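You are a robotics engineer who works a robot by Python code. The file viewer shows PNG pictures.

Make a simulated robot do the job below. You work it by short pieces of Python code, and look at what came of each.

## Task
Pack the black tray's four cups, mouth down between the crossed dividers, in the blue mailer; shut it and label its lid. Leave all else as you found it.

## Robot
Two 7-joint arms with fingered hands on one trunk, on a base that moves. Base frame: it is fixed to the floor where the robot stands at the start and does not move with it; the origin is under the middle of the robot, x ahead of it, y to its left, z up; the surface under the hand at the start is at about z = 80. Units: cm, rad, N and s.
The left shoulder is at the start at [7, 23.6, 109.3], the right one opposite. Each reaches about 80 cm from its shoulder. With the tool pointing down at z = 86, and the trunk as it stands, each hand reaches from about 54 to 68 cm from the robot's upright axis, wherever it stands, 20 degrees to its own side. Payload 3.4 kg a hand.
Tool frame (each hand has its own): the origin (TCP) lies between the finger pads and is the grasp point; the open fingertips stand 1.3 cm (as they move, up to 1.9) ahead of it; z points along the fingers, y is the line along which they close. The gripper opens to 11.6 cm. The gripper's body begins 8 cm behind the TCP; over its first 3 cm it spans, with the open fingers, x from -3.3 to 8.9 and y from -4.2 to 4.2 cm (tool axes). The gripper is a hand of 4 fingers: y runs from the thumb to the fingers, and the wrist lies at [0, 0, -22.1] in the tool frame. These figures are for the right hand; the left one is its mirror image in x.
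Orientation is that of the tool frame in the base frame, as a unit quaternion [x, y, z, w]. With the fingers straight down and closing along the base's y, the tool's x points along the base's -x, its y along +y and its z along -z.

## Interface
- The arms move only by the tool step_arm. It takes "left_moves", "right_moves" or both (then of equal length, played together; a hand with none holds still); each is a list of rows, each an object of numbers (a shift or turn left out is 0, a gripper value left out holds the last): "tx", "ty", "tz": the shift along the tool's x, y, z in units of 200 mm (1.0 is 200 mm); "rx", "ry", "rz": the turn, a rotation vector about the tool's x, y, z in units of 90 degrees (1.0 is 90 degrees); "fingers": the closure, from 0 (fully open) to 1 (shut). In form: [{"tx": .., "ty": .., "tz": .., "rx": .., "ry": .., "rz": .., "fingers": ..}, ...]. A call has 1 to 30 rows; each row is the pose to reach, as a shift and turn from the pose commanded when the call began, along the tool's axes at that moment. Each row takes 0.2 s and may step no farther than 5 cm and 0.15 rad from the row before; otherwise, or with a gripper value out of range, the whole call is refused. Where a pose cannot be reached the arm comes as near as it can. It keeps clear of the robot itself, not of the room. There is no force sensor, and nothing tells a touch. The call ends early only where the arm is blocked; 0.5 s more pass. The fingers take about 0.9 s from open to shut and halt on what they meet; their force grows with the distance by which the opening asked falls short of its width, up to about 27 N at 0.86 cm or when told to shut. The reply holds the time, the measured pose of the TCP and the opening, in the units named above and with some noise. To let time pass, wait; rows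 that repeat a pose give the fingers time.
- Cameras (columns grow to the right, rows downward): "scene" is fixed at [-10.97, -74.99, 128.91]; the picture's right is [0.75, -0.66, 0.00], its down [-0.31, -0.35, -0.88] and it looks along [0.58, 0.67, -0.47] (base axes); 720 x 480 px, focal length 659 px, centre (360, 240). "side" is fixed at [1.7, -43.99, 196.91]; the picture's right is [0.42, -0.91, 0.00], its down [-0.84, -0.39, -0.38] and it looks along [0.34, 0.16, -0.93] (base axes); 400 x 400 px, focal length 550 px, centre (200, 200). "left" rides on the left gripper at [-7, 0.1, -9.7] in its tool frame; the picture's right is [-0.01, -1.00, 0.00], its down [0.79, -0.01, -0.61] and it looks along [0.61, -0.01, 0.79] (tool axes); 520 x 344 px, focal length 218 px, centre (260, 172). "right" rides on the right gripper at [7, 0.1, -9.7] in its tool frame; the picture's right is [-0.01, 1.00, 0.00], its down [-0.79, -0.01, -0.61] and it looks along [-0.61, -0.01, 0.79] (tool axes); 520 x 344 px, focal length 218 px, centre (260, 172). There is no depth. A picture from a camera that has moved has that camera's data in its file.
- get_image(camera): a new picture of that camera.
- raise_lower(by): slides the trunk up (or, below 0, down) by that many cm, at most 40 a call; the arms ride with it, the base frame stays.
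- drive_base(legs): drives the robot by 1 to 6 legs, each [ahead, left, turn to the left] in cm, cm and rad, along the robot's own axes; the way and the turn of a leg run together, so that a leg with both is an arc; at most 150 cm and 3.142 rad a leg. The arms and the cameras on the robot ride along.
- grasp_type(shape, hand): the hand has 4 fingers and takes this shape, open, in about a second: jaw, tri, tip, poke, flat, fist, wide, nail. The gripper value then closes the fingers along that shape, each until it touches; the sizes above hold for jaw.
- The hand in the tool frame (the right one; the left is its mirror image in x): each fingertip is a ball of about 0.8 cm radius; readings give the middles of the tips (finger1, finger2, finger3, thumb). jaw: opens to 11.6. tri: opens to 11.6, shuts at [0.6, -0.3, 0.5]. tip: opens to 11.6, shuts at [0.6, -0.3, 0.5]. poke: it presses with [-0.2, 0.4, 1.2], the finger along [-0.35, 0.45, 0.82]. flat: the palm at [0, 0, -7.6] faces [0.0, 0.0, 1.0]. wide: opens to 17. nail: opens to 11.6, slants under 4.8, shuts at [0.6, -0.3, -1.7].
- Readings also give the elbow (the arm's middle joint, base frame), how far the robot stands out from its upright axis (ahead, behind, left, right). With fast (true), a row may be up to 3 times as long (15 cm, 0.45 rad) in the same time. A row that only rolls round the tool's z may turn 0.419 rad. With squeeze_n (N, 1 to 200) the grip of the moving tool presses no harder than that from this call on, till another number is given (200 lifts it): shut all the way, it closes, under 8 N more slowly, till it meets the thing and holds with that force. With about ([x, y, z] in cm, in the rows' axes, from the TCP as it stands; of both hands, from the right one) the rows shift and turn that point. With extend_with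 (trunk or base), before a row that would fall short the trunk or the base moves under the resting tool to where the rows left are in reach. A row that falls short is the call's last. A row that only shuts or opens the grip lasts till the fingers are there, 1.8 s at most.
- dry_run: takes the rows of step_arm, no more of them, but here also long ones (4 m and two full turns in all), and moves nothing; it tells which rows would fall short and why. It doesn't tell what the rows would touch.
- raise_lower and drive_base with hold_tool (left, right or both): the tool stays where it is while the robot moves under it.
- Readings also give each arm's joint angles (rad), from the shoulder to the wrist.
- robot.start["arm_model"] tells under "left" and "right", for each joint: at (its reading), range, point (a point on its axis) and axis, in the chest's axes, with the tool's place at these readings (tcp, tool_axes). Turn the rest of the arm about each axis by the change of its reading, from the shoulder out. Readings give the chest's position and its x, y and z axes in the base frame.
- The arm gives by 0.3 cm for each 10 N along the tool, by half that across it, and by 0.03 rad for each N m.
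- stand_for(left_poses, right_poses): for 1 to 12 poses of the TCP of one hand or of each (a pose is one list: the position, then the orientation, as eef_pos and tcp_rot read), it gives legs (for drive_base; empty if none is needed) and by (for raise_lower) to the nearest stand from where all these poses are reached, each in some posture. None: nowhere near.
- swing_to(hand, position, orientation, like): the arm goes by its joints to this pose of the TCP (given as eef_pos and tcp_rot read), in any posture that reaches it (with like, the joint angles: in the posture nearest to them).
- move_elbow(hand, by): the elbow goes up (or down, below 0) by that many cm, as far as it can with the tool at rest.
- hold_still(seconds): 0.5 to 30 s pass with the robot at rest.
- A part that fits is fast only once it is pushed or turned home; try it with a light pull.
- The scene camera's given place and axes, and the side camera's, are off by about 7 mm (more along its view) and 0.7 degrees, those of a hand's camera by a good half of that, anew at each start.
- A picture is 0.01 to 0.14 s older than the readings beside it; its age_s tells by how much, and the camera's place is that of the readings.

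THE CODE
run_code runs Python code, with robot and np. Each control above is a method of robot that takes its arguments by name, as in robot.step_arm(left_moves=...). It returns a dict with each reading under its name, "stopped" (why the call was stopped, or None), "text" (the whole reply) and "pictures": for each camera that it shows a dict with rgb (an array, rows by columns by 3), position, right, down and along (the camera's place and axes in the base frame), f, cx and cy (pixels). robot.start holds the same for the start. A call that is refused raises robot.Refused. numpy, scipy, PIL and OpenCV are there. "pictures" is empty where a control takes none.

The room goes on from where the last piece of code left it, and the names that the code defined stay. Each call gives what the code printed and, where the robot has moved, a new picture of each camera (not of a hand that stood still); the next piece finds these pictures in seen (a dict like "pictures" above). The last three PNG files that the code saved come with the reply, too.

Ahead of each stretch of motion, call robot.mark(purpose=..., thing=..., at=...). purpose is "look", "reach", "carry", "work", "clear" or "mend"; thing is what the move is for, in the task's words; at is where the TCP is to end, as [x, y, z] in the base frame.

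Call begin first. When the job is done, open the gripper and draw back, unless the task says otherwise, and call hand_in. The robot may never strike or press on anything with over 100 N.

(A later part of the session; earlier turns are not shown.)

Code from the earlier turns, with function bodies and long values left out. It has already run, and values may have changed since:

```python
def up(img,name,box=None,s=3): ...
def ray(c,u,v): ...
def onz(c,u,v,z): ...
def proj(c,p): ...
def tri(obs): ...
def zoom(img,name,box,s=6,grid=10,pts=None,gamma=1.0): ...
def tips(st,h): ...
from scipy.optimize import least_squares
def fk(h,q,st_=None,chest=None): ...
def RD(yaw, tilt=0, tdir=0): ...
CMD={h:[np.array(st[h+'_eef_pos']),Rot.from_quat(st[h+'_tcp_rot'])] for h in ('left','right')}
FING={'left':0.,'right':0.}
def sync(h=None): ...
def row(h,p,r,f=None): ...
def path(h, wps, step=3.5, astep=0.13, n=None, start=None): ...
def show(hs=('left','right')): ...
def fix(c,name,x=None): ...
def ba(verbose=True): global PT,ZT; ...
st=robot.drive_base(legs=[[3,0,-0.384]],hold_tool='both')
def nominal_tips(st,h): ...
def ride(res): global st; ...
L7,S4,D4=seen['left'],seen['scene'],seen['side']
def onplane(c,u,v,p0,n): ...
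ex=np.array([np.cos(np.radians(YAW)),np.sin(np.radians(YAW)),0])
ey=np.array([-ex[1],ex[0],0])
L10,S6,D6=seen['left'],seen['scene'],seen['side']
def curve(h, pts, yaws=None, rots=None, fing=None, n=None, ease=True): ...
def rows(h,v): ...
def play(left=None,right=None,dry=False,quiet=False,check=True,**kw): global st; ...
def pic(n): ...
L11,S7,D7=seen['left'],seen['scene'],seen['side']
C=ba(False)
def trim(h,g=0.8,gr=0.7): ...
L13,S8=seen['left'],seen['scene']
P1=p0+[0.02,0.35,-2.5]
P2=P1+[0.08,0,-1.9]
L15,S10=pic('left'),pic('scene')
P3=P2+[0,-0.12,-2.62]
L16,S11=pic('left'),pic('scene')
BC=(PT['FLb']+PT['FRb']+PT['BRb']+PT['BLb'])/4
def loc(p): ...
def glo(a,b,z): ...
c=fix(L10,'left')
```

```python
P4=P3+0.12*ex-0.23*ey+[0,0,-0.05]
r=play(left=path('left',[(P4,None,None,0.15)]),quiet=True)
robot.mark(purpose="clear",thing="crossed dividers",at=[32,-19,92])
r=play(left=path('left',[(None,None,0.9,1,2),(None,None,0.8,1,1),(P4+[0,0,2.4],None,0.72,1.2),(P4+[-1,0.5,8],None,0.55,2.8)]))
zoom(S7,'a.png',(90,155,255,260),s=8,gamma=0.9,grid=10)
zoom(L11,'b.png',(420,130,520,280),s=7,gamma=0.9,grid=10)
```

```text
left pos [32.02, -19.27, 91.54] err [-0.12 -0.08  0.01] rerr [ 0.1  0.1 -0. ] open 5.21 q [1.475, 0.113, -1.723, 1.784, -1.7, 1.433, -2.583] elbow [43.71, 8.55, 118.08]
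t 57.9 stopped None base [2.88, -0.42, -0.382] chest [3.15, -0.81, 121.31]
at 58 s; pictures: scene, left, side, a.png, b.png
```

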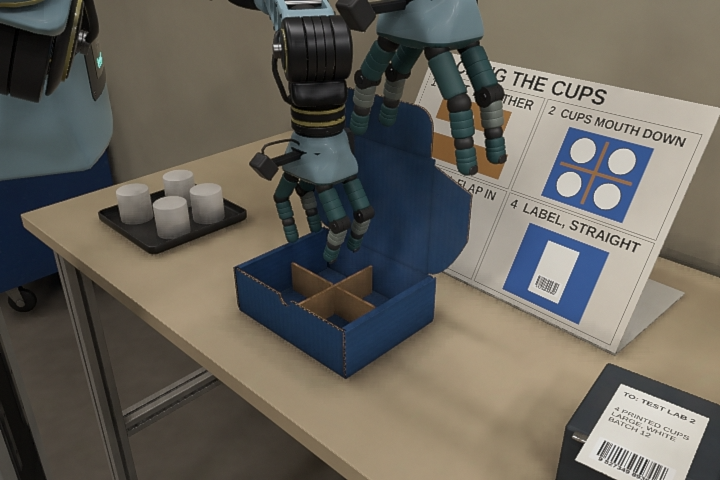

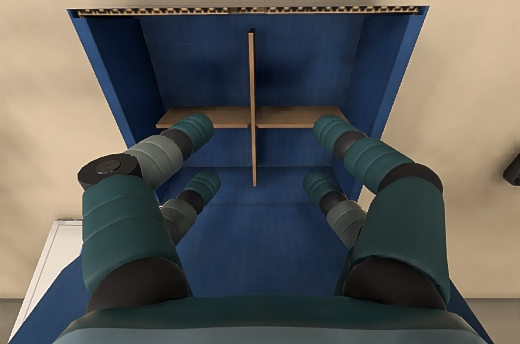

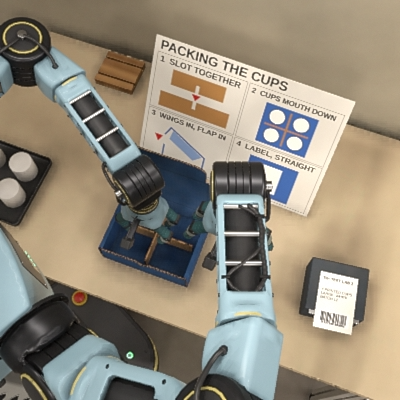

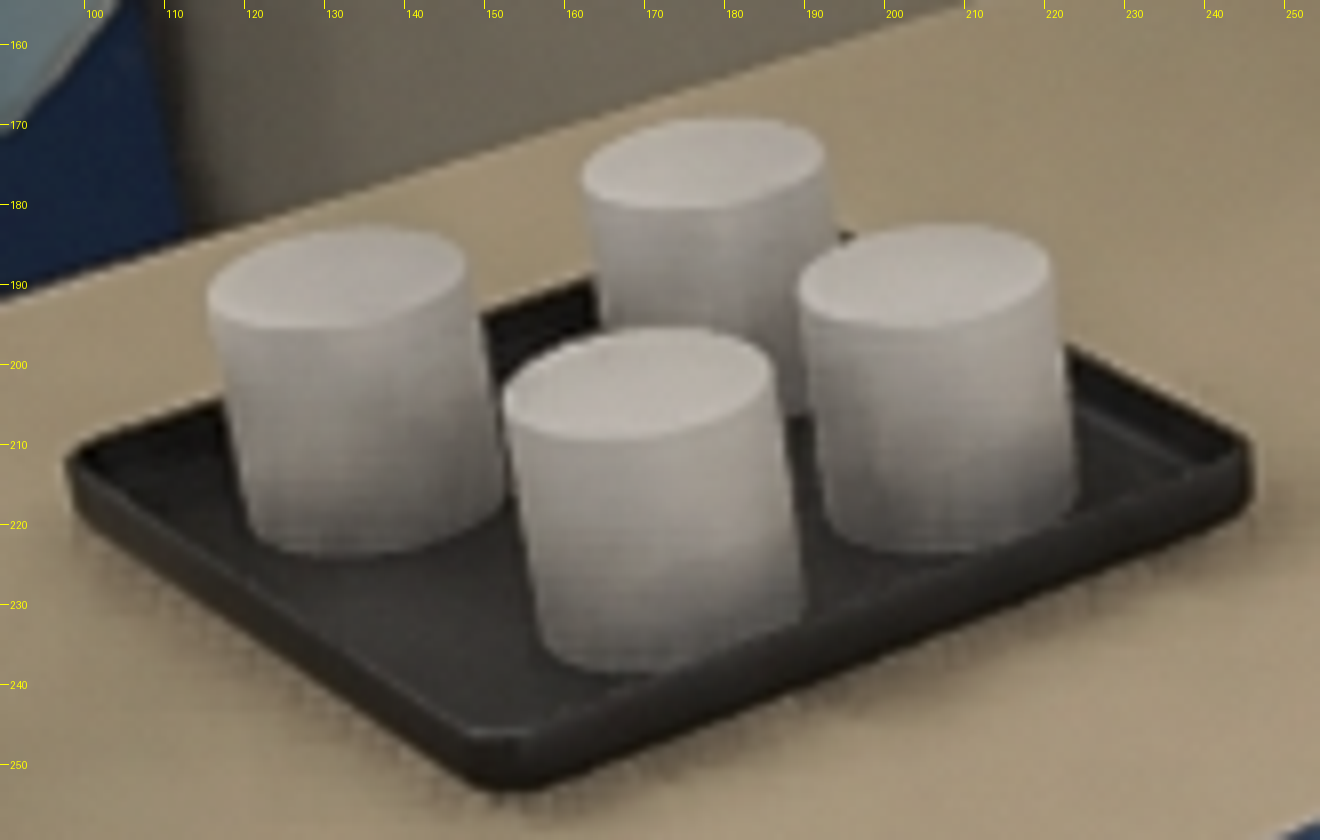

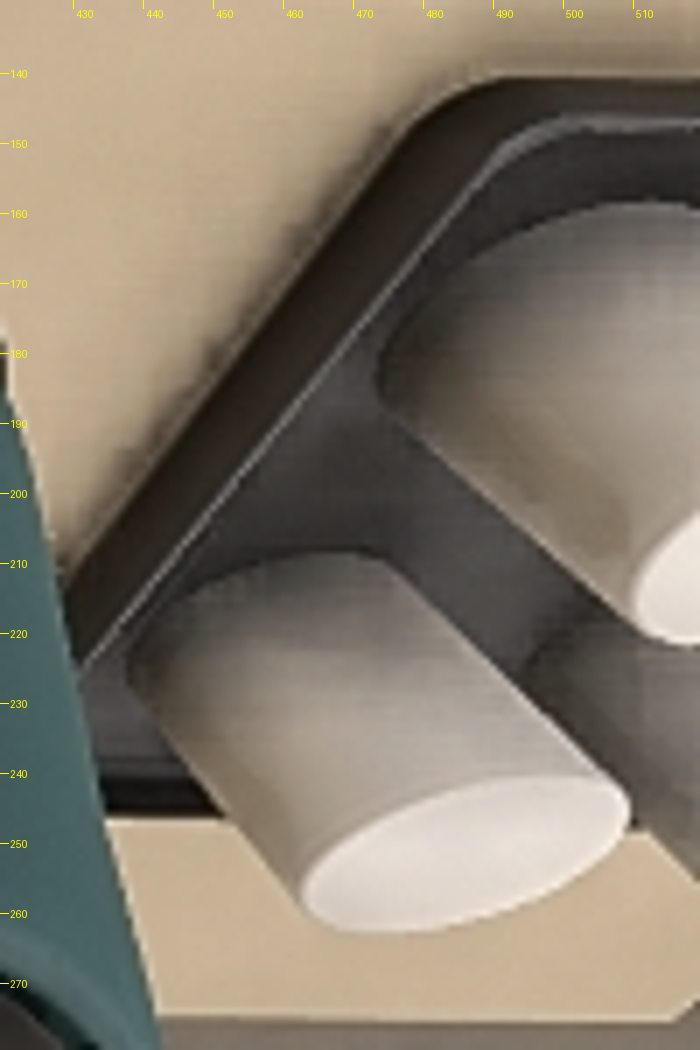

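```python
L17=seen['left']; stL17=st
cS=fix(S7,'scene')
cobs=[('A',cS,(152.9,186.6,195.9,210)),('B',cS,(189.75,221.5,182.9,196)),('C',cS,(115.9,148.4,183.25,196.1)),('D',cS,(162.6,193.25,169.75,181.1)),
('B',C['L1'],(49.7,102.1,50.3,101.1)),('A',C['L1'],(None,42.6,None,103.6)),('D',C['L11'],(463,510.1,240.9,263.1))]
th=np.linspace(0,2*np.pi,200)
def ext(c,x,y,z,r):
    p=proj(c,np.c_[x+r*np.cos(th),y+r*np.sin(th),np.full(200,z)]); return [p[:,0].min(),p[:,0].max(),p[:,1].min(),p[:,1].max()]
def res(x):
    r=[]
    for n,c,o in cobs:
        i='ABCD'.index(n); e=ext(c,x[2*i],x[2*i+1],x[8],x[9]); r+=[a-b for a,b in zip(e,o) if b is not None]
    for n,v in (('A',239),('B',224),('C',224.6)):
        i='ABCD'.index(n); r.append(ext(cS,x[2*i],x[2*i+1],x[10],x[9])[3]-v)
    return r
o=least_squares(res,[27.8,14.8,34.4,15.8,26,22,34,23,85.5,2.5,80.4]); print(o.x.round(2),np.round(o.fun,1))
CUP={n:np.array([o.x[2*i],o.x[2*i+1]]) for i,n in enumerate('ABCD')}; CZ,CR=o.x[8],o.x[9]
c=fix(L17,'left')
print('cross',loc(onz(c,251.5,34,84.44)),loc(onz(c,254.5,186,84.44)),loc(onz(c,156,125.5,84.44)))
zoom(L17,'a.png',(60,0,440,200),s=3.5,gamma=0.6,grid=20)
```

```text
[28.29 14.43 35.06 15.32 26.11 23.14 34.5  23.72 85.45  2.53 80.41] [ 0.1  0.   0.1 -0.2 -0.   0.1 -0.  -0.4 -0.1  0.1  0.1  0.  -0.2 -0.3
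 -0.3 -0.1 -0.3  0.2  0.4 -0.3 -0.1 -0.  -0.2 -0.  -0.5 -0.2  0.1 -0.
 -0.1]
cross [-6.4   0.1  84.44] [ 7.070e+00 -4.000e-02  8.444e+01] [ 0.17 -8.3  84.44]
at 58 s; pictures: a.png
```

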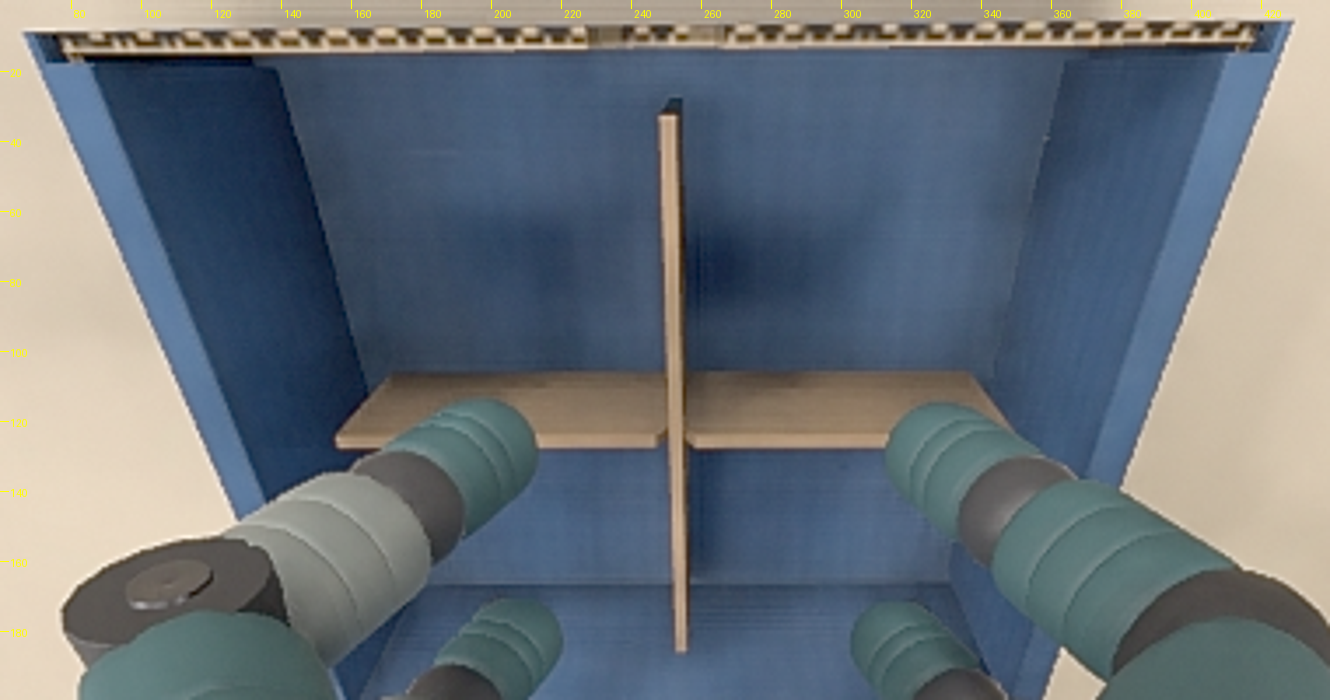

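```python
print('2nd box',onplane(fix(S4,'scene'),360.5,153,(33.08,-19.91,0),ex)-[33.08,-19.91,90.8],onplane(fix(S4,'scene'),361.5,180,(33.08,-19.91,0),ex)-[33.08,-19.91,90.8])
def leg_to(x,y,t):
    x0,y0,t0=st['robot x, y, heading']; d=t-t0
    V=np.eye(2) if abs(d)<1e-6 else np.array([[np.sin(d),-(1-np.cos(d))],[1-np.cos(d),np.sin(d)]])/d
    R0=np.array([[np.cos(t0),-np.sin(t0)],[np.sin(t0),np.cos(t0)]])
    return [float(v) for v in np.linalg.solve(R0@V,[x-x0,y-y0])]+[float(d)]
lg=leg_to(-11.9,-23.4,np.radians(4.4)); print(lg)
robot.mark(purpose="reach",thing="first cup",at=[28.29,14.43,85.1])
ride(robot.drive_base(legs=[lg])); show(); print(st['text'])
```

```text
2nd box [ 0.36156306 -4.60676151 12.48967155] [ 0.37174054 -4.73643529  9.38230504]
[-11.21310833796008, -25.179929809471165, 0.4587944870877505]
left pos [22.37, -27.9, 91.5] err [0. 0. 0.] rerr [0. 0. 0.] open 5.21 q [1.475, 0.112, -1.723, 1.782, -1.7, 1.433, -2.585] elbow [20.65, 2.38, 118.43]
right pos [28.39, -44.21, 109.2] err [0. 0. 0.] rerr [0. 0. 0.] open 11.61 q [-0.382, 2.306, 0.562, 2.128, 2.189, -1.283, -1.141] elbow [7.59, -65.62, 138.56]
t 60.3 stopped None base [-12.14, -23.69, 0.074] chest [-11.65, -23.86, 121.34]
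time_s: 60.3
left_eef_pos: [22.37, -27.9, 91.5]
left_tcp_rot: [0.968, 0.253, -0.001, -0.002]
left_opening: 5.21
left_shape: jaw
left_fingertips: [[-1.92, 3.35, 0.43], [1.88, 3.45, 0.42], [1.95, -3.43, 0.37], [-1.86, -3.32, 0.45]]
left_joint angles: [1.475, 0.112, -1.723, 1.782, -1.7, 1.433, -2.585]
left_elbow: [20.65, 2.38, 118.43]
right_eef_pos: [28.39, -44.21, 109.2]
right_tcp_rot: [-0.223, 0.975, 0.001, -0.001]
right_opening: 11.61
right_shape: jaw
right_fingertips: [[1.89, 6.63, 0.53], [-1.9, 6.63, 0.45], [-1.87, -6.59, 0.49], [1.89, -6.59, 0.52]]
right_joint angles: [-0.382, 2.306, 0.562, 2.128, 2.189, -1.283, -1.141]
right_elbow: [7.59, -65.62, 138.56]
trunk travel left (down, up): [-72.0, 22.0]
robot x, y, heading: [-12.14, -23.69, 0.074]
stands out: [44.0, 26.3, 29.9, 50.8]
chest position: [-11.65, -23.86, 121.34]
chest axes: [[0.9976, 0.0697, -0.0019], [-0.0697, 0.9976, 0.0021], [0.002, -0.0019, 1.0]]
at 60 s; pictures: scene, right, left, side
```

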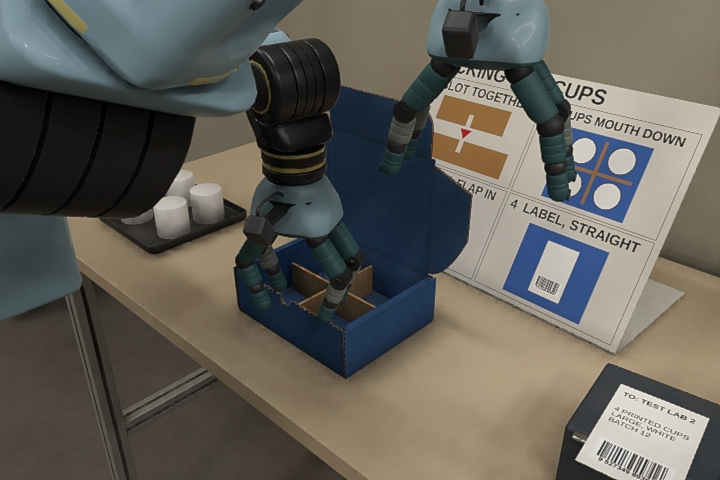

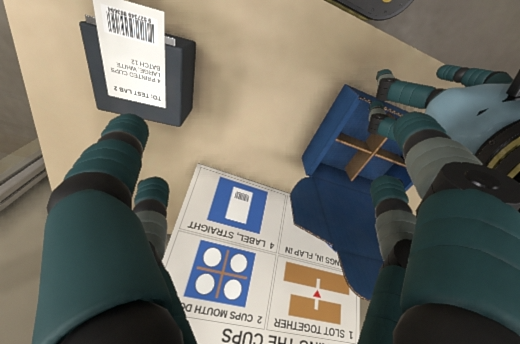

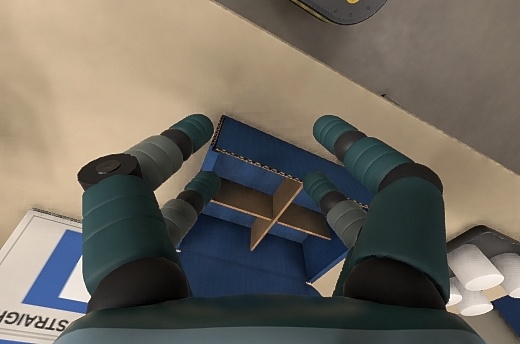

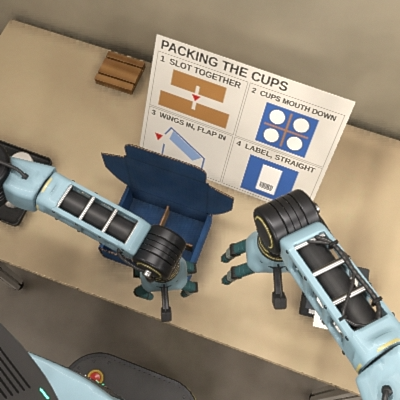

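```python
R9,D9,S12=seen['right'],seen['side'],seen['scene']; st9=st
R0=RD(4.4)
A=np.r_[CUP['A'],85.1]
robot.mark(purpose="reach",thing="first cup",at=list(A))
pl=curve('left',[(24.5,-7,93),A+[-0.5,-3,6.5],A+[0,0,3.6]],rots=[(0,RD(-75)),(1,RD(-3)),(2,R0)],fing=[(0,0.47)])
print(len(pl))
r=play(left=pl)
```

```text
22
left pos [28.27, 14.53, 88.53] err [-0.02  0.1  -0.17] rerr [-0.2 -0.1 -0. ] open 6.06 q [1.405, 1.306, -1.712, 1.878, -1.709, 1.29, -0.972] elbow [1.52, 26.48, 119.22]
t 66.0 stopped None base [-12.15, -23.69, 0.074] chest [-11.62, -23.65, 121.53]
at 66 s; pictures: scene, left, side
```

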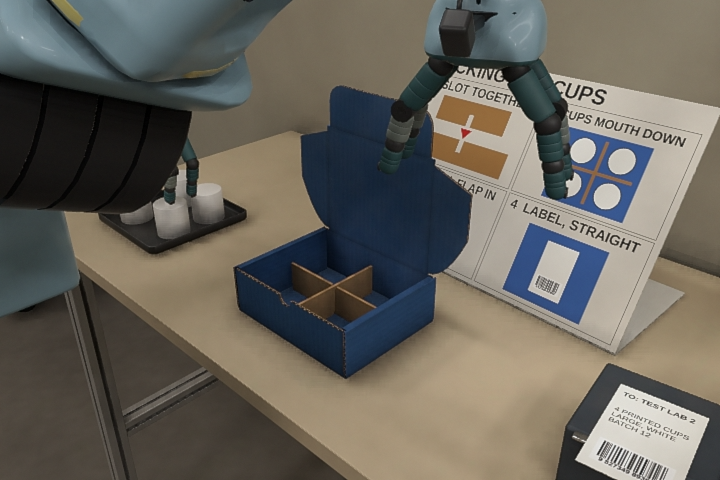

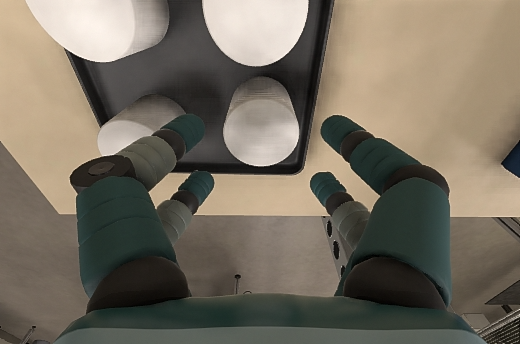

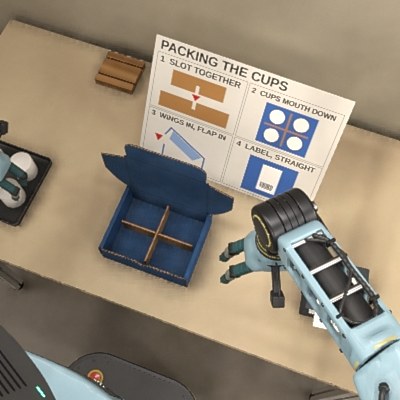

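```python
L18=seen['left']; c=fix(L18,'left')
pts=np.concatenate([proj(c,np.c_[CUP[n][0]+CR*np.cos(th[::8]),CUP[n][1]+CR*np.sin(th[::8]),np.full(25,CZ)]) for n in 'ABCD'])
zoom(L18,'a.png',(20,0,380,210),s=3.5,pts=pts,grid=20)
```

```text
at 66 s; pictures: a.png
```

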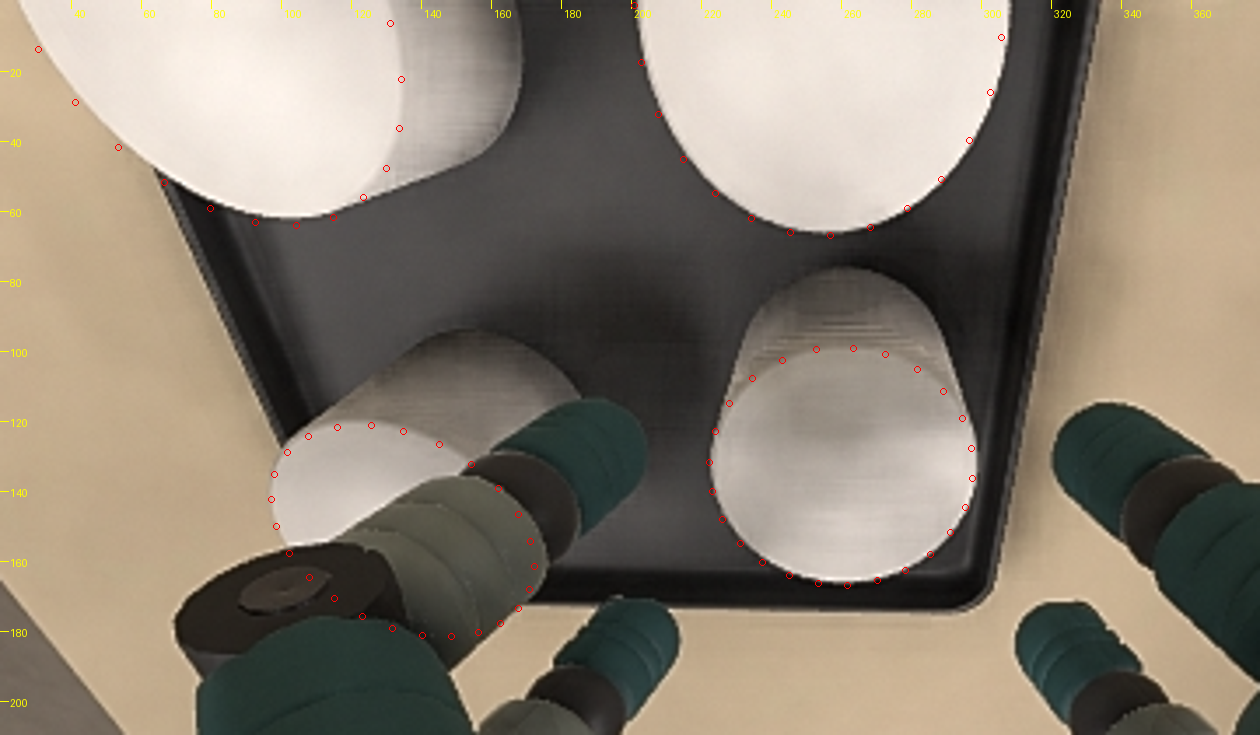

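```python
CUP['D']=CUP['D']+[0.03,-0.1]; CUP['B']=CUP['B']+[0.03,-0.06]; CUP['A']=CUP['A']+[0.03,-0.03]
trim('left')
A=np.r_[CUP['A'],85.05]
r=play(left=path('left',[(A,R0,0.52,1.3)]),quiet=True)
r=play(left=path('left',[(None,None,1.0,1,1)]),squeeze_n=9)
print(st['left_fingertips'])
robot.mark(purpose="carry",thing="first cup",at=list(glo(-3.4,-4.1,85)))
r=play(left=path('left',[(A+[0,0,1.5],None,None,1.5),(A+[0,-0.5,6],None,None,2.3)]))
print(st['left_fingertips'])
```

```text
left pos [28.18, 14.49, 85.1] err [-0.14  0.09  0.05] rerr [-0.2 -0.1 -0. ] open 3.33 q [1.337, 1.271, -1.738, 1.829, -1.747, 1.206, -0.969] elbow [2.29, 26.47, 118.49]
t 68.6 stopped None base [-12.15, -23.69, 0.074] chest [-11.62, -23.64, 121.53]
[[-1.95, 2.56, 0.39], [1.92, 2.37, 0.47], [1.95, -2.42, 0.54], [-1.9, -2.47, 0.53]]
left pos [28.31, 13.99, 90.97] err [-0.01  0.09 -0.08] rerr [ 0.1 -0.1 -0.2] open 3.34 q [1.422, 1.316, -1.658, 1.913, -1.688, 1.367, -0.955] elbow [1.2, 26.5, 119.72]
t 70.1 stopped None base [-12.15, -23.69, 0.074] chest [-11.62, -23.63, 121.53]
[[-1.95, 2.56, 0.39], [1.91, 2.41, 0.43], [1.97, -2.37, 0.4], [-1.87, -2.37, 0.43]]
at 70 s; pictures: scene, left, side
```

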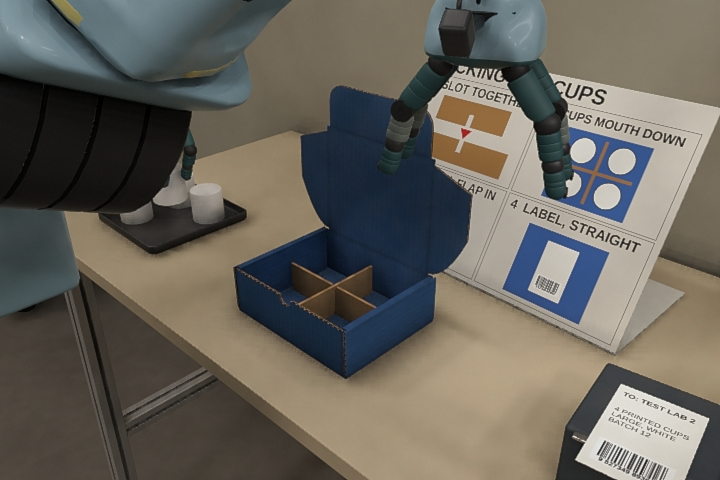

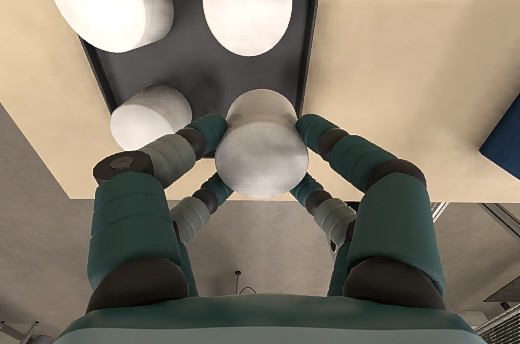

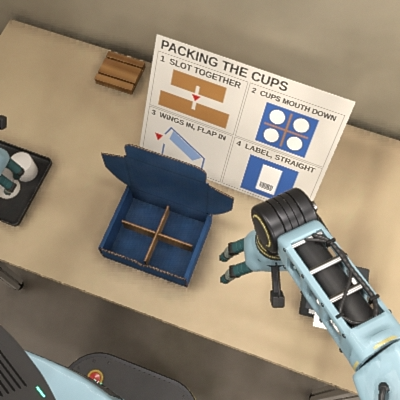

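```python
L19=seen['left']; c=fix(L19,'left'); t=np.array(st['left_eef_pos'])
pts=np.concatenate([proj(c,np.c_[t[0]+CR*np.cos(th[::8]),t[1]+CR*np.sin(th[::8]),np.full(25,t[2]+dz)]) for dz in (0.38,-4.66)])
zoom(L19,'a.png',(180,70,350,220),s=5,pts=pts,grid=20)
T=glo(-3.3,-4.1,84.95)
pl=curve('left',[(27.8,5,93.2),(28.3,-12,93.6),T+[-0.2,1.5,8.3],T+[0,0,6.3]])
r=play(left=pl)
```

```text
left pos [30.08, -24.44, 91.29] err [ 0.12 -0.17  0.04] rerr [ 0.2 -0.1 -0.2] open 3.43 q [1.428, 0.182, -1.66, 1.588, -1.717, 1.461, -0.143] elbow [20.25, 4.25, 117.42]
t 73.4 stopped None base [-12.15, -23.69, 0.074] chest [-11.44, -23.91, 121.48]
at 73 s; pictures: scene, left, side, a.png
```

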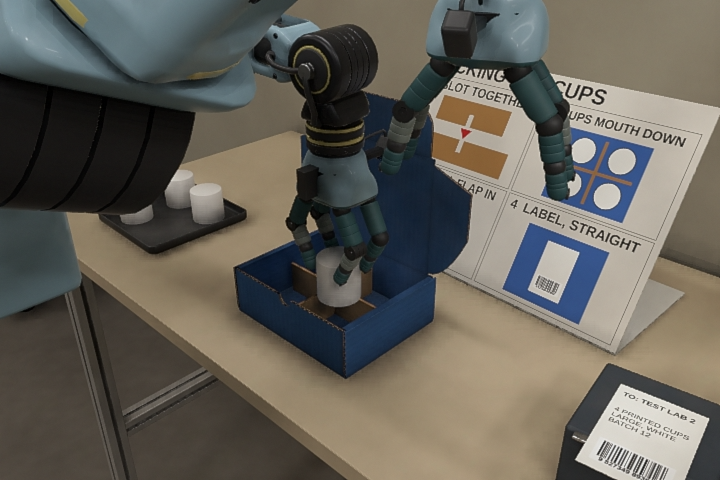

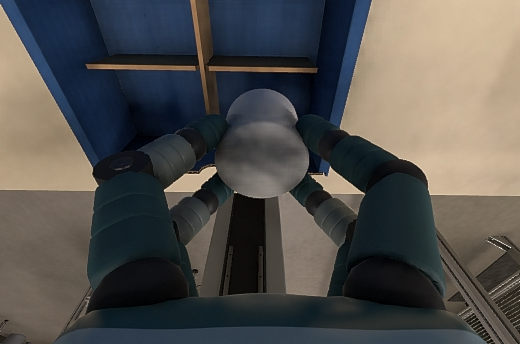

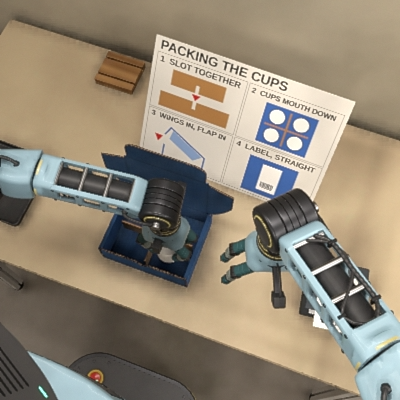

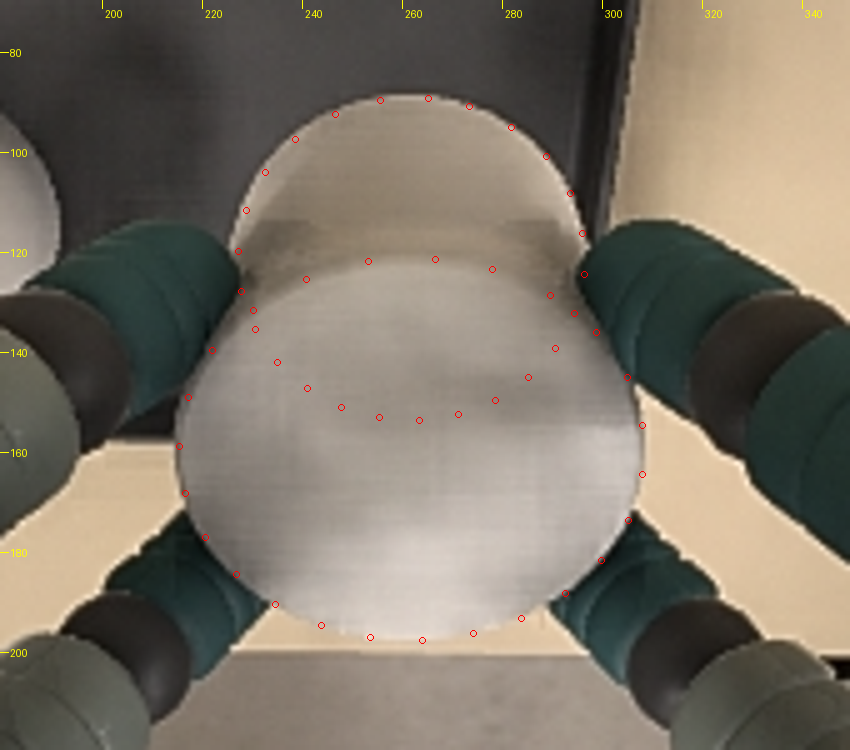

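```python
c=fix(seen['left'],'left')
print('cross',loc(onz(c,201.5,67,84.44)),loc(onz(c,86,66,84.44)),loc(onz(c,318,70.5,84.44)))
trim('left')
r=play(left=path('left',[(T+[0,0,1.0],R0,None,1.8),(T,None,None,0.5)]))
Lp=pic('left'); Sp=pic('scene')
robot.mark(purpose="clear",thing="first cup",at=list(T+[0,0,5]))
r=play(left=path('left',[(None,None,0.635,1,1)]),quiet=True); print(st['left_opening'],st['left_fingertips'])
r=play(left=path('left',[(T+[0,0,2.2],None,0.625,1.1),(T+[-0.3,0.5,5.5],None,0.55,2)]))
zoom(Sp,'a.png',(260,230,420,380),s=6,gamma=0.7)
up(Lp['rgb'],'b.png',s=2)
```

```text
cross [ 0.41  0.11 84.44] [ 0.4   8.32 84.44] [ 0.26 -8.18 84.44]
left pos [29.8, -23.99, 84.99] err [-0.16  0.28  0.04] rerr [ 0.1 -0.2 -0.2] open 3.41 q [1.33, 0.169, -1.742, 1.525, -1.808, 1.353, -0.162] elbow [19.37, 3.93, 114.57]
t 75.8 stopped None base [-12.15, -23.69, 0.074] chest [-11.44, -23.9, 121.48]
4.14 [[-1.88, 2.92, 0.43], [1.96, 2.79, 0.41], [1.87, -2.77, 0.28], [-1.91, -2.88, 0.39]]
left pos [29.65, -23.53, 90.43] err [-0.01  0.24 -0.02] rerr [-0.5  0.2  0.1] open 5.17 q [1.414, 0.222, -1.669, 1.628, -1.731, 1.442, -0.14] elbow [20.07, 5.61, 117.01]
t 78.3 stopped None base [-12.15, -23.69, 0.074] chest [-11.45, -23.88, 121.48]
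at 78 s; pictures: scene, left, side, a.png, b.png
```

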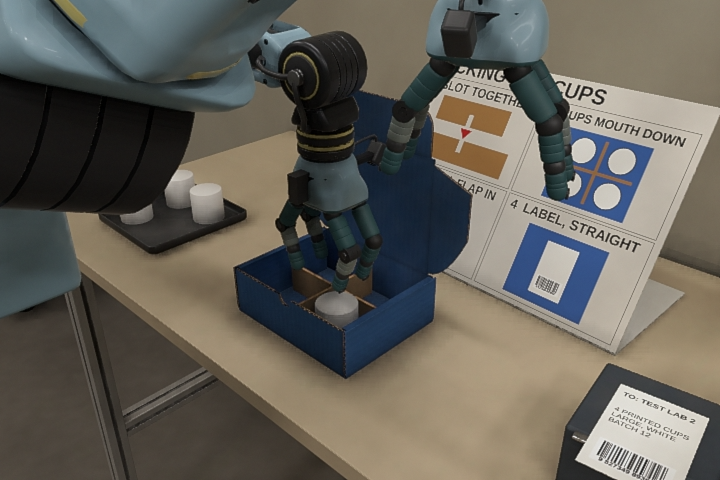

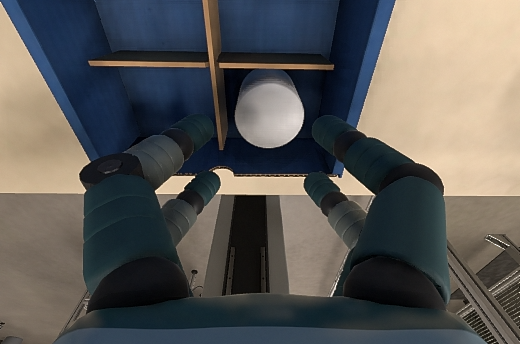

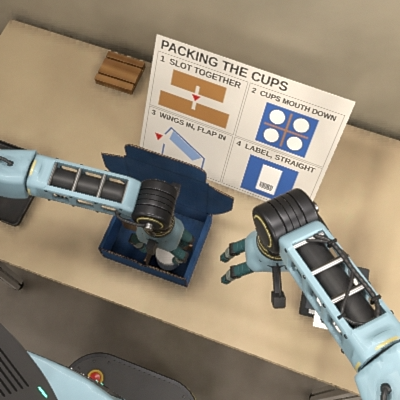

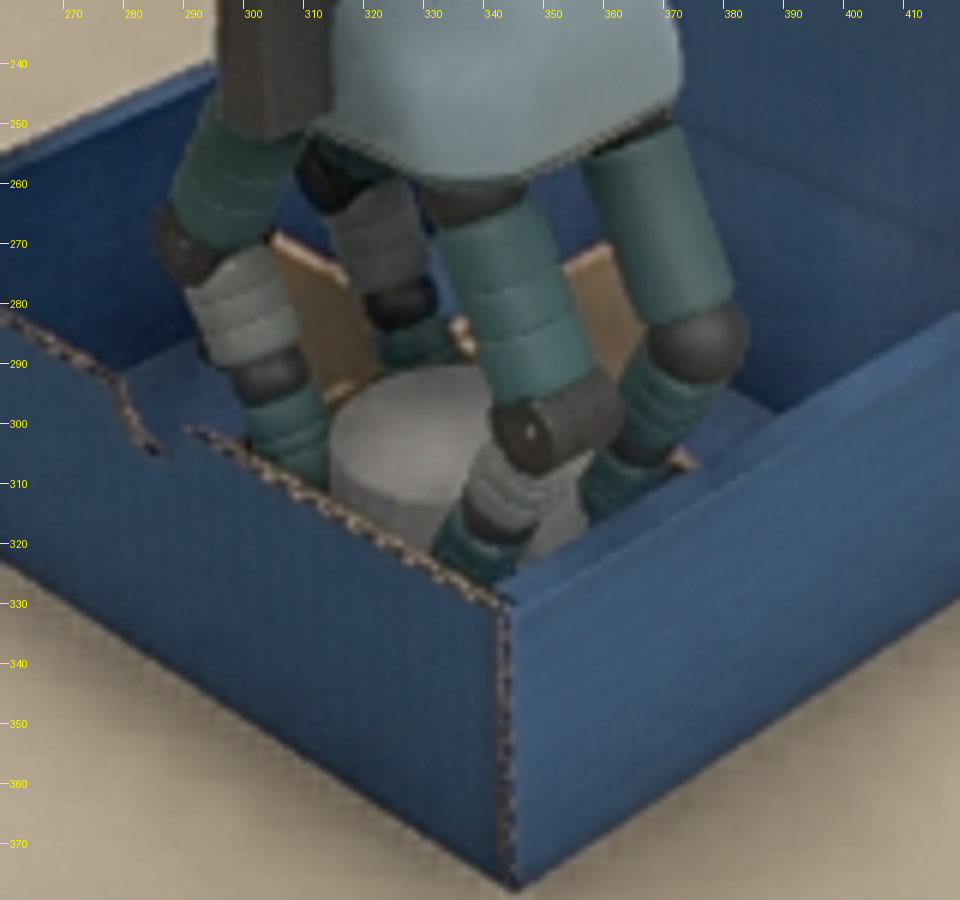

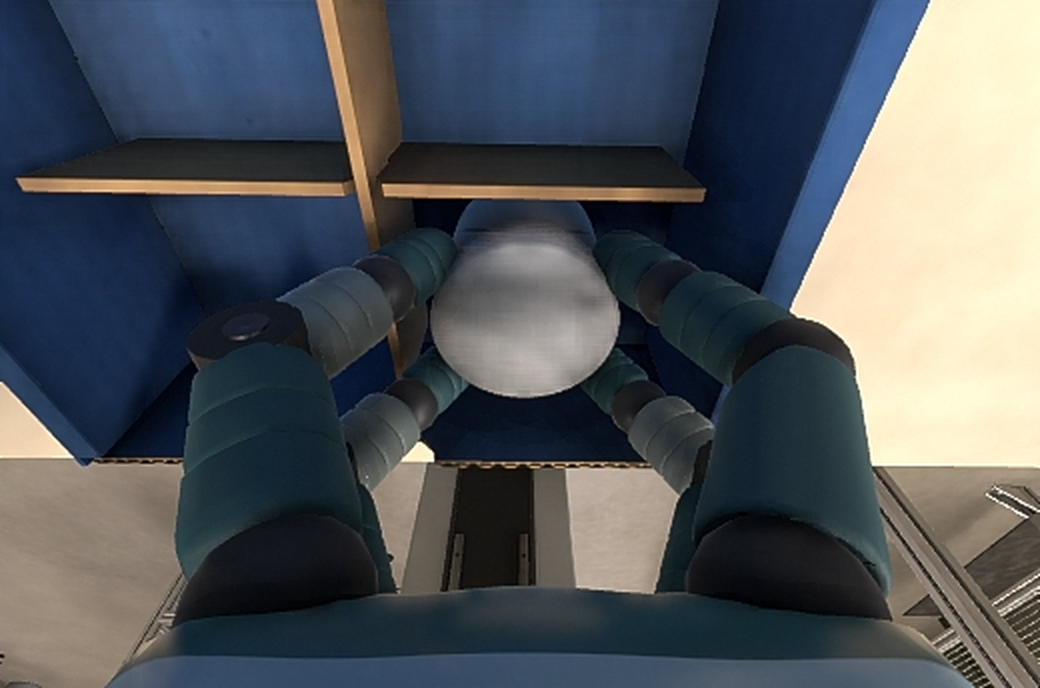

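```python
c=fix(seen['left'],'left')
print('cross',loc(onz(c,89,62.5,84.44)),loc(onz(c,333.5,67,84.44)),loc(onz(c,223,150,84.44)))
trim('left',0.7,0.4)
Cc=np.r_[CUP['C'],85.05]
robot.mark(purpose="reach",thing="second cup",at=list(Cc))
pl=curve('left',[(27.8,-3,92),Cc+[0.2,-4,6],Cc+[0,0,2.8]],rots=[(0,R0)],fing=[(0,0.47)])
r=play(left=pl); trim('left',0.6,0.4)
r=play(left=path('left',[(Cc,R0,0.52,1.2)]))
assert np.abs(np.array(st['left_eef_pos'])-Cc).max()<0.4
r=play(left=path('left',[(None,None,1.0,1,1)]),squeeze_n=9,quiet=True)
print(st['left_opening'],st['left_fingertips']); assert 3<st['left_opening']<4
T=glo(-3.3,4.15,84.95)
robot.mark(purpose="carry",thing="second cup",at=list(T))
pl=path('left',[(Cc+[0,0,1.5],None,None,1.5)])
pl+=path('left',[(Cc+[0,-0.5,5.5],None,None,2.2)],start=pl[-1])
sv=CMD['left']; CMD['left']=[pl[-1][0],pl[-1][1]]
pl2=curve('left',[(26.6,16,93.2),(28,-5,93.6),T+[-0.2,1.5,8.3],T+[0,0,6.3]]); CMD['left']=sv
r=play(left=pl+pl2)
```

```text
cross [ 0.15  8.18 84.44] [ 2.000e-02 -8.290e+00  8.444e+01] [-6.64 -0.16 84.44]
left pos [25.97, 23.12, 88.0] err [-0.14 -0.02  0.15] rerr [ 0.1  0.1 -0. ] open 6.0 q [1.326, 1.463, -1.653, 1.772, -1.667, 1.255, -1.239] elbow [-3.14, 27.42, 119.78]
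t 82.5 stopped None base [-12.15, -23.69, 0.074] chest [-11.58, -23.54, 121.46]
left pos [26.04, 23.15, 84.95] err [-0.07  0.01 -0.1 ] rerr [-0.   0.2 -0. ] open 5.51 q [1.271, 1.419, -1.679, 1.719, -1.682, 1.176, -1.239] elbow [-2.08, 27.25, 119.23]
t 83.6 stopped None base [-12.15, -23.69, 0.074] chest [-11.57, -23.53, 121.46]
3.47 [[-1.94, 2.53, 0.39], [1.92, 2.4, 0.35], [1.88, -2.57, 0.45], [-1.92, -2.42, 0.39]]
left pos [29.35, -15.76, 91.14] err [ 0.04  0.28 -0.11] rerr [ 0.1  0.1 -0. ] open 3.42 q [1.433, 0.482, -1.676, 1.824, -1.737, 1.44, -0.206] elbow [18.04, 12.2, 117.66]
t 89.9 stopped None base [-12.15, -23.69, 0.074] chest [-11.6, -23.83, 121.7]
at 90 s; pictures: scene, left, side
```

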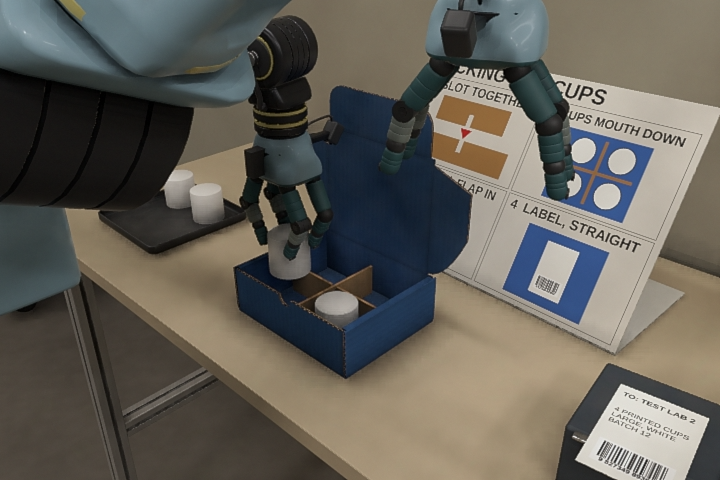

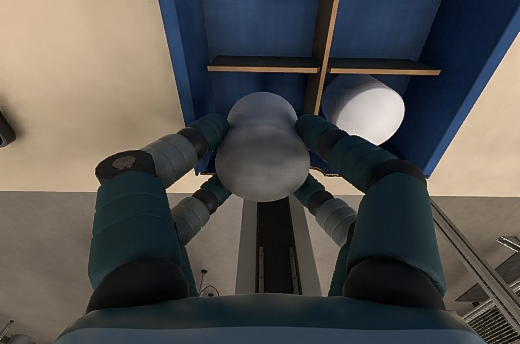

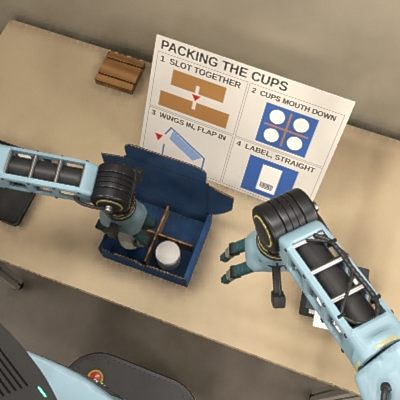

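```python
c=fix(seen['left'],'left')
print('cross',loc(onz(c,207,68.5,84.44)),loc(onz(c,440.5,72.5,84.44)),'tcp',loc(st['left_eef_pos']))
trim('left',0.7,0.4)
T=glo(-3.25,4.12,84.88)
r=play(left=path('left',[(T+[0,0,1.0],R0,None,1.8),(T,None,None,0.5)]))
robot.mark(purpose="clear",thing="second cup",at=list(T+[0,0,5]))
r=play(left=path('left',[(None,None,0.635,1,1)]),quiet=True); print(st['left_opening'])
r=play(left=path('left',[(T+[0,0,2.2],None,0.625,1.1),(T+[-0.3,0.5,5.5],None,0.55,2)]))
Rb=RD(184.4,7,4.4)
Bc=np.r_[CUP['B'],85.0]; Dc=np.r_[CUP['D'],85.0]
TR=glo(3.55,-4.1,84.85); TL=glo(3.55,4.1,84.85)
test=path('left',[((29,0,93),RD(94)),(Bc+[0,0,4],Rb),(Bc,None),(Bc+[0,0,8],None),(glo(1,10,93.5),None),(TR+[-1,0,8],None),(TR,None),(TR+[-1,0,8],None),(Dc+[0,0,6],None),(Dc,None),(Dc+[0,0,8],None),(TL+[-1,0,8],None),(TL,None)],step=15,astep=0.6)
print(len(test)); play(left=test,dry=True)
```

```text
cross [ 0.19  8.14 84.44] [ 0.1  -8.44 84.44] tcp [-3.24  4.43 91.14]
left pos [29.37, -16.17, 84.97] err [ 0.01 -0.1   0.09] rerr [ 0.2  0.1 -0. ] open 3.37 q [1.332, 0.438, -1.747, 1.73, -1.84, 1.339, -0.22] elbow [17.88, 11.32, 115.12]
t 91.3 stopped None base [-12.15, -23.69, 0.074] chest [-11.59, -23.84, 121.7]
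4.18
left pos [29.09, -15.8, 90.42] err [ 0.03 -0.23  0.04] rerr [ 0.1  0.  -0. ] open 5.18 q [1.438, 0.487, -1.698, 1.834, -1.738, 1.419, -0.197] elbow [18.02, 12.32, 117.94]
t 93.7 stopped None base [-12.15, -23.69, 0.074] chest [-11.52, -23.76, 121.56]
23
every row is in reach
left fingertips at the last pose, as now bent (base frame): [[34.6, -19.2, 84.3], [38.4, -18.9, 84.7], [37.8, -12.3, 84.7], [34.1, -12.5, 84.3]]
at 94 s; pictures: scene, left, side
```

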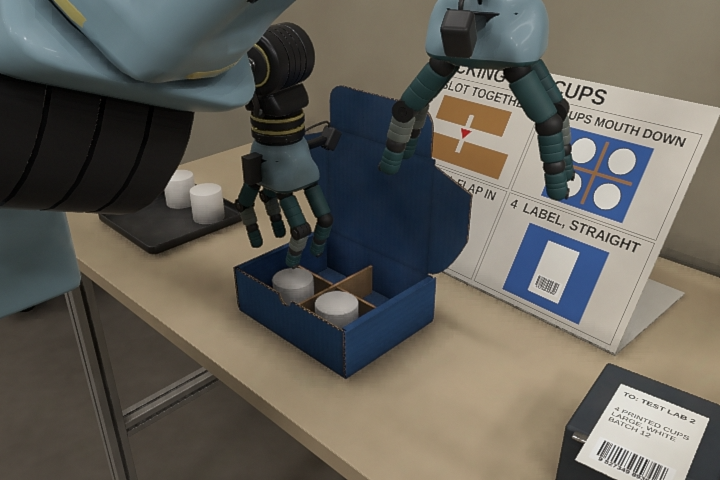

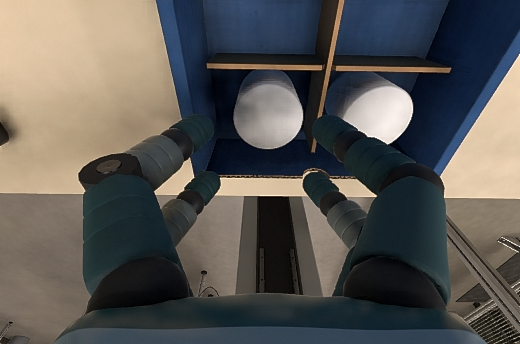

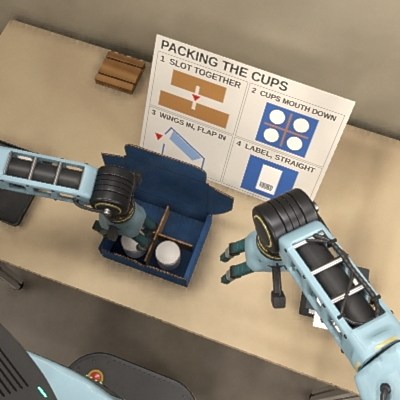

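```python
trim('left',0.5,0.4)
Bc=np.r_[CUP['B'],84.98]-0.05*ex
robot.mark(purpose="reach",thing="third cup",at=list(Bc))
pl=curve('left',[(30,-2,92),Bc+[-1,-3.5,6],Bc+[0,0,3]],rots=[(0,RD(85)),(1,RD(172,6,4.4)),(2,Rb)],fing=[(0,0.47)])
print(len(pl))
r=play(left=pl); trim('left',0.7,0.5)
r=play(left=path('left',[(Bc,Rb,0.52,1.2)]))
assert np.abs(np.array(st['left_eef_pos'])-Bc).max()<0.4
r=play(left=path('left',[(None,None,1.0,1,1)]),squeeze_n=9,quiet=True)
print(st['left_opening'],st['left_fingertips']); assert 3<st['left_opening']<4
T=glo(3.5,-4.1,84.86)
robot.mark(purpose="carry",thing="third cup",at=list(T))
def chain(h,first,pts,**k):
    pl=path(h,first); sv=CMD[h]; sf=FING[h]; CMD[h]=[pl[-1][0],pl[-1][1]]; FING[h]=pl[-1][2]
    try: pl2=curve(h,pts,**k)
    finally: CMD[h]=sv; FING[h]=sf
    return pl+pl2
pl=chain('left',[(Bc+[0,0,1.5],None,None,1.5),(Bc+[-0.3,-0.5,5.5],None,None,2.2)],[(33.8,7,93.2),glo(1.5,10,93.6),T+[-0.7,1.5,8.4],T+[0,0,6.3]])
r=play(left=pl)
```

```text
25
left pos [35.0, 15.11, 88.12] err [-0.04 -0.15  0.14] rerr [-0.2  0.2 -0. ] open 5.99 q [1.285, 1.173, -1.564, 1.679, -1.775, 1.223, 2.119] elbow [4.52, 24.91, 117.84]
t 99.9 stopped None base [-12.15, -23.69, 0.074] chest [-11.61, -23.71, 121.56]
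left pos [35.01, 15.32, 84.82] err [-0.03  0.06 -0.16] rerr [-0.  -0.3 -0. ] open 5.44 q [1.225, 1.148, -1.583, 1.635, -1.808, 1.143, 2.119] elbow [5.02, 24.79, 117.1]
t 101.1 stopped None base [-12.15, -23.69, 0.074] chest [-11.61, -23.7, 121.56]
3.5 [[-1.91, 2.46, 0.4], [1.93, 2.47, 0.36], [1.88, -2.56, 0.42], [-1.89, -2.45, 0.38]]
left pos [36.78, -23.58, 91.0] err [ 0.05  0.15 -0.16] rerr [-0.  -0.1  0.1] open 3.36 q [1.365, 0.148, -1.583, 1.41, -1.888, 1.459, 2.862] elbow [20.17, 3.13, 115.99]
t 106.9 stopped None base [-12.15, -23.69, 0.074] chest [-11.46, -23.77, 121.55]
at 107 s; pictures: scene, left, side
```

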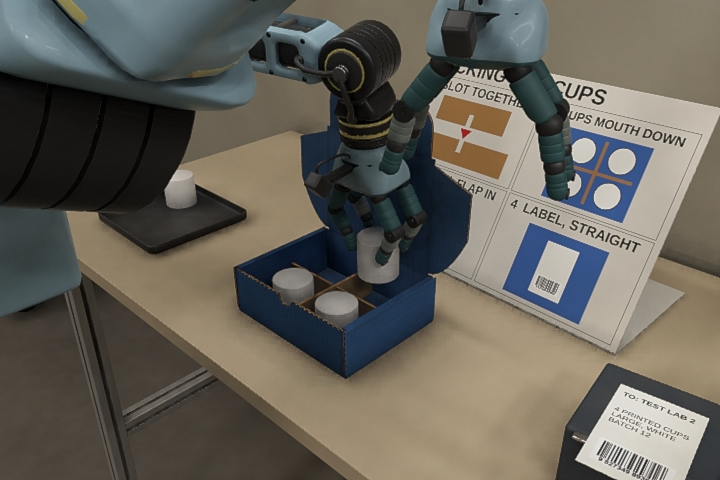

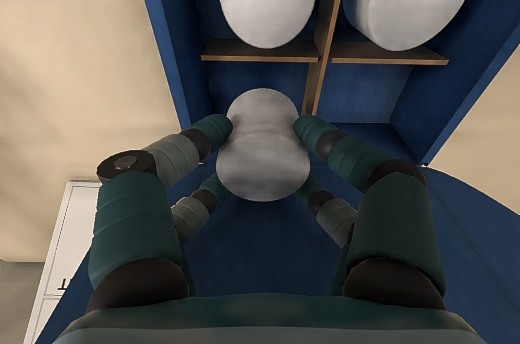

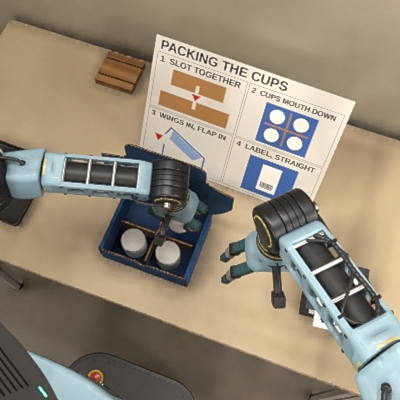

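```python
def circ(c,ctr,Rr=None,n=25):
    p=np.c_[CR*np.cos(th[::8]),CR*np.sin(th[::8]),np.zeros(25)]
    if Rr is not None: p=Rr.apply(p)
    return proj(c,p+ctr)
c=fix(seen['left'],'left'); t=np.array(st['left_eef_pos'])+0.05*ex
zoom(seen['left'],'a.png',(180,40,350,220),s=5,pts=np.concatenate([circ(c,t+[0,0,dz]) for dz in (0.6,-4.44)]),grid=20)
c2=fix(seen['scene'],'scene')
zoom(seen['scene'],'b.png',(330,200,430,310),s=8,pts=np.concatenate([circ(c2,t+[0,0,dz]) for dz in (0.6,-4.44)]),grid=20,gamma=0.7)
print('cross',loc(onz(c,201,58.5,84.44)),loc(onz(c,448.5,62.5,84.44)),'tcp',loc(st['left_eef_pos']))
```

```text
cross [ 0.19 -8.25 84.44] [ 0.26  8.32 84.44] tcp [ 3.56 -3.95 91.  ]
at 107 s; pictures: a.png, b.png
```

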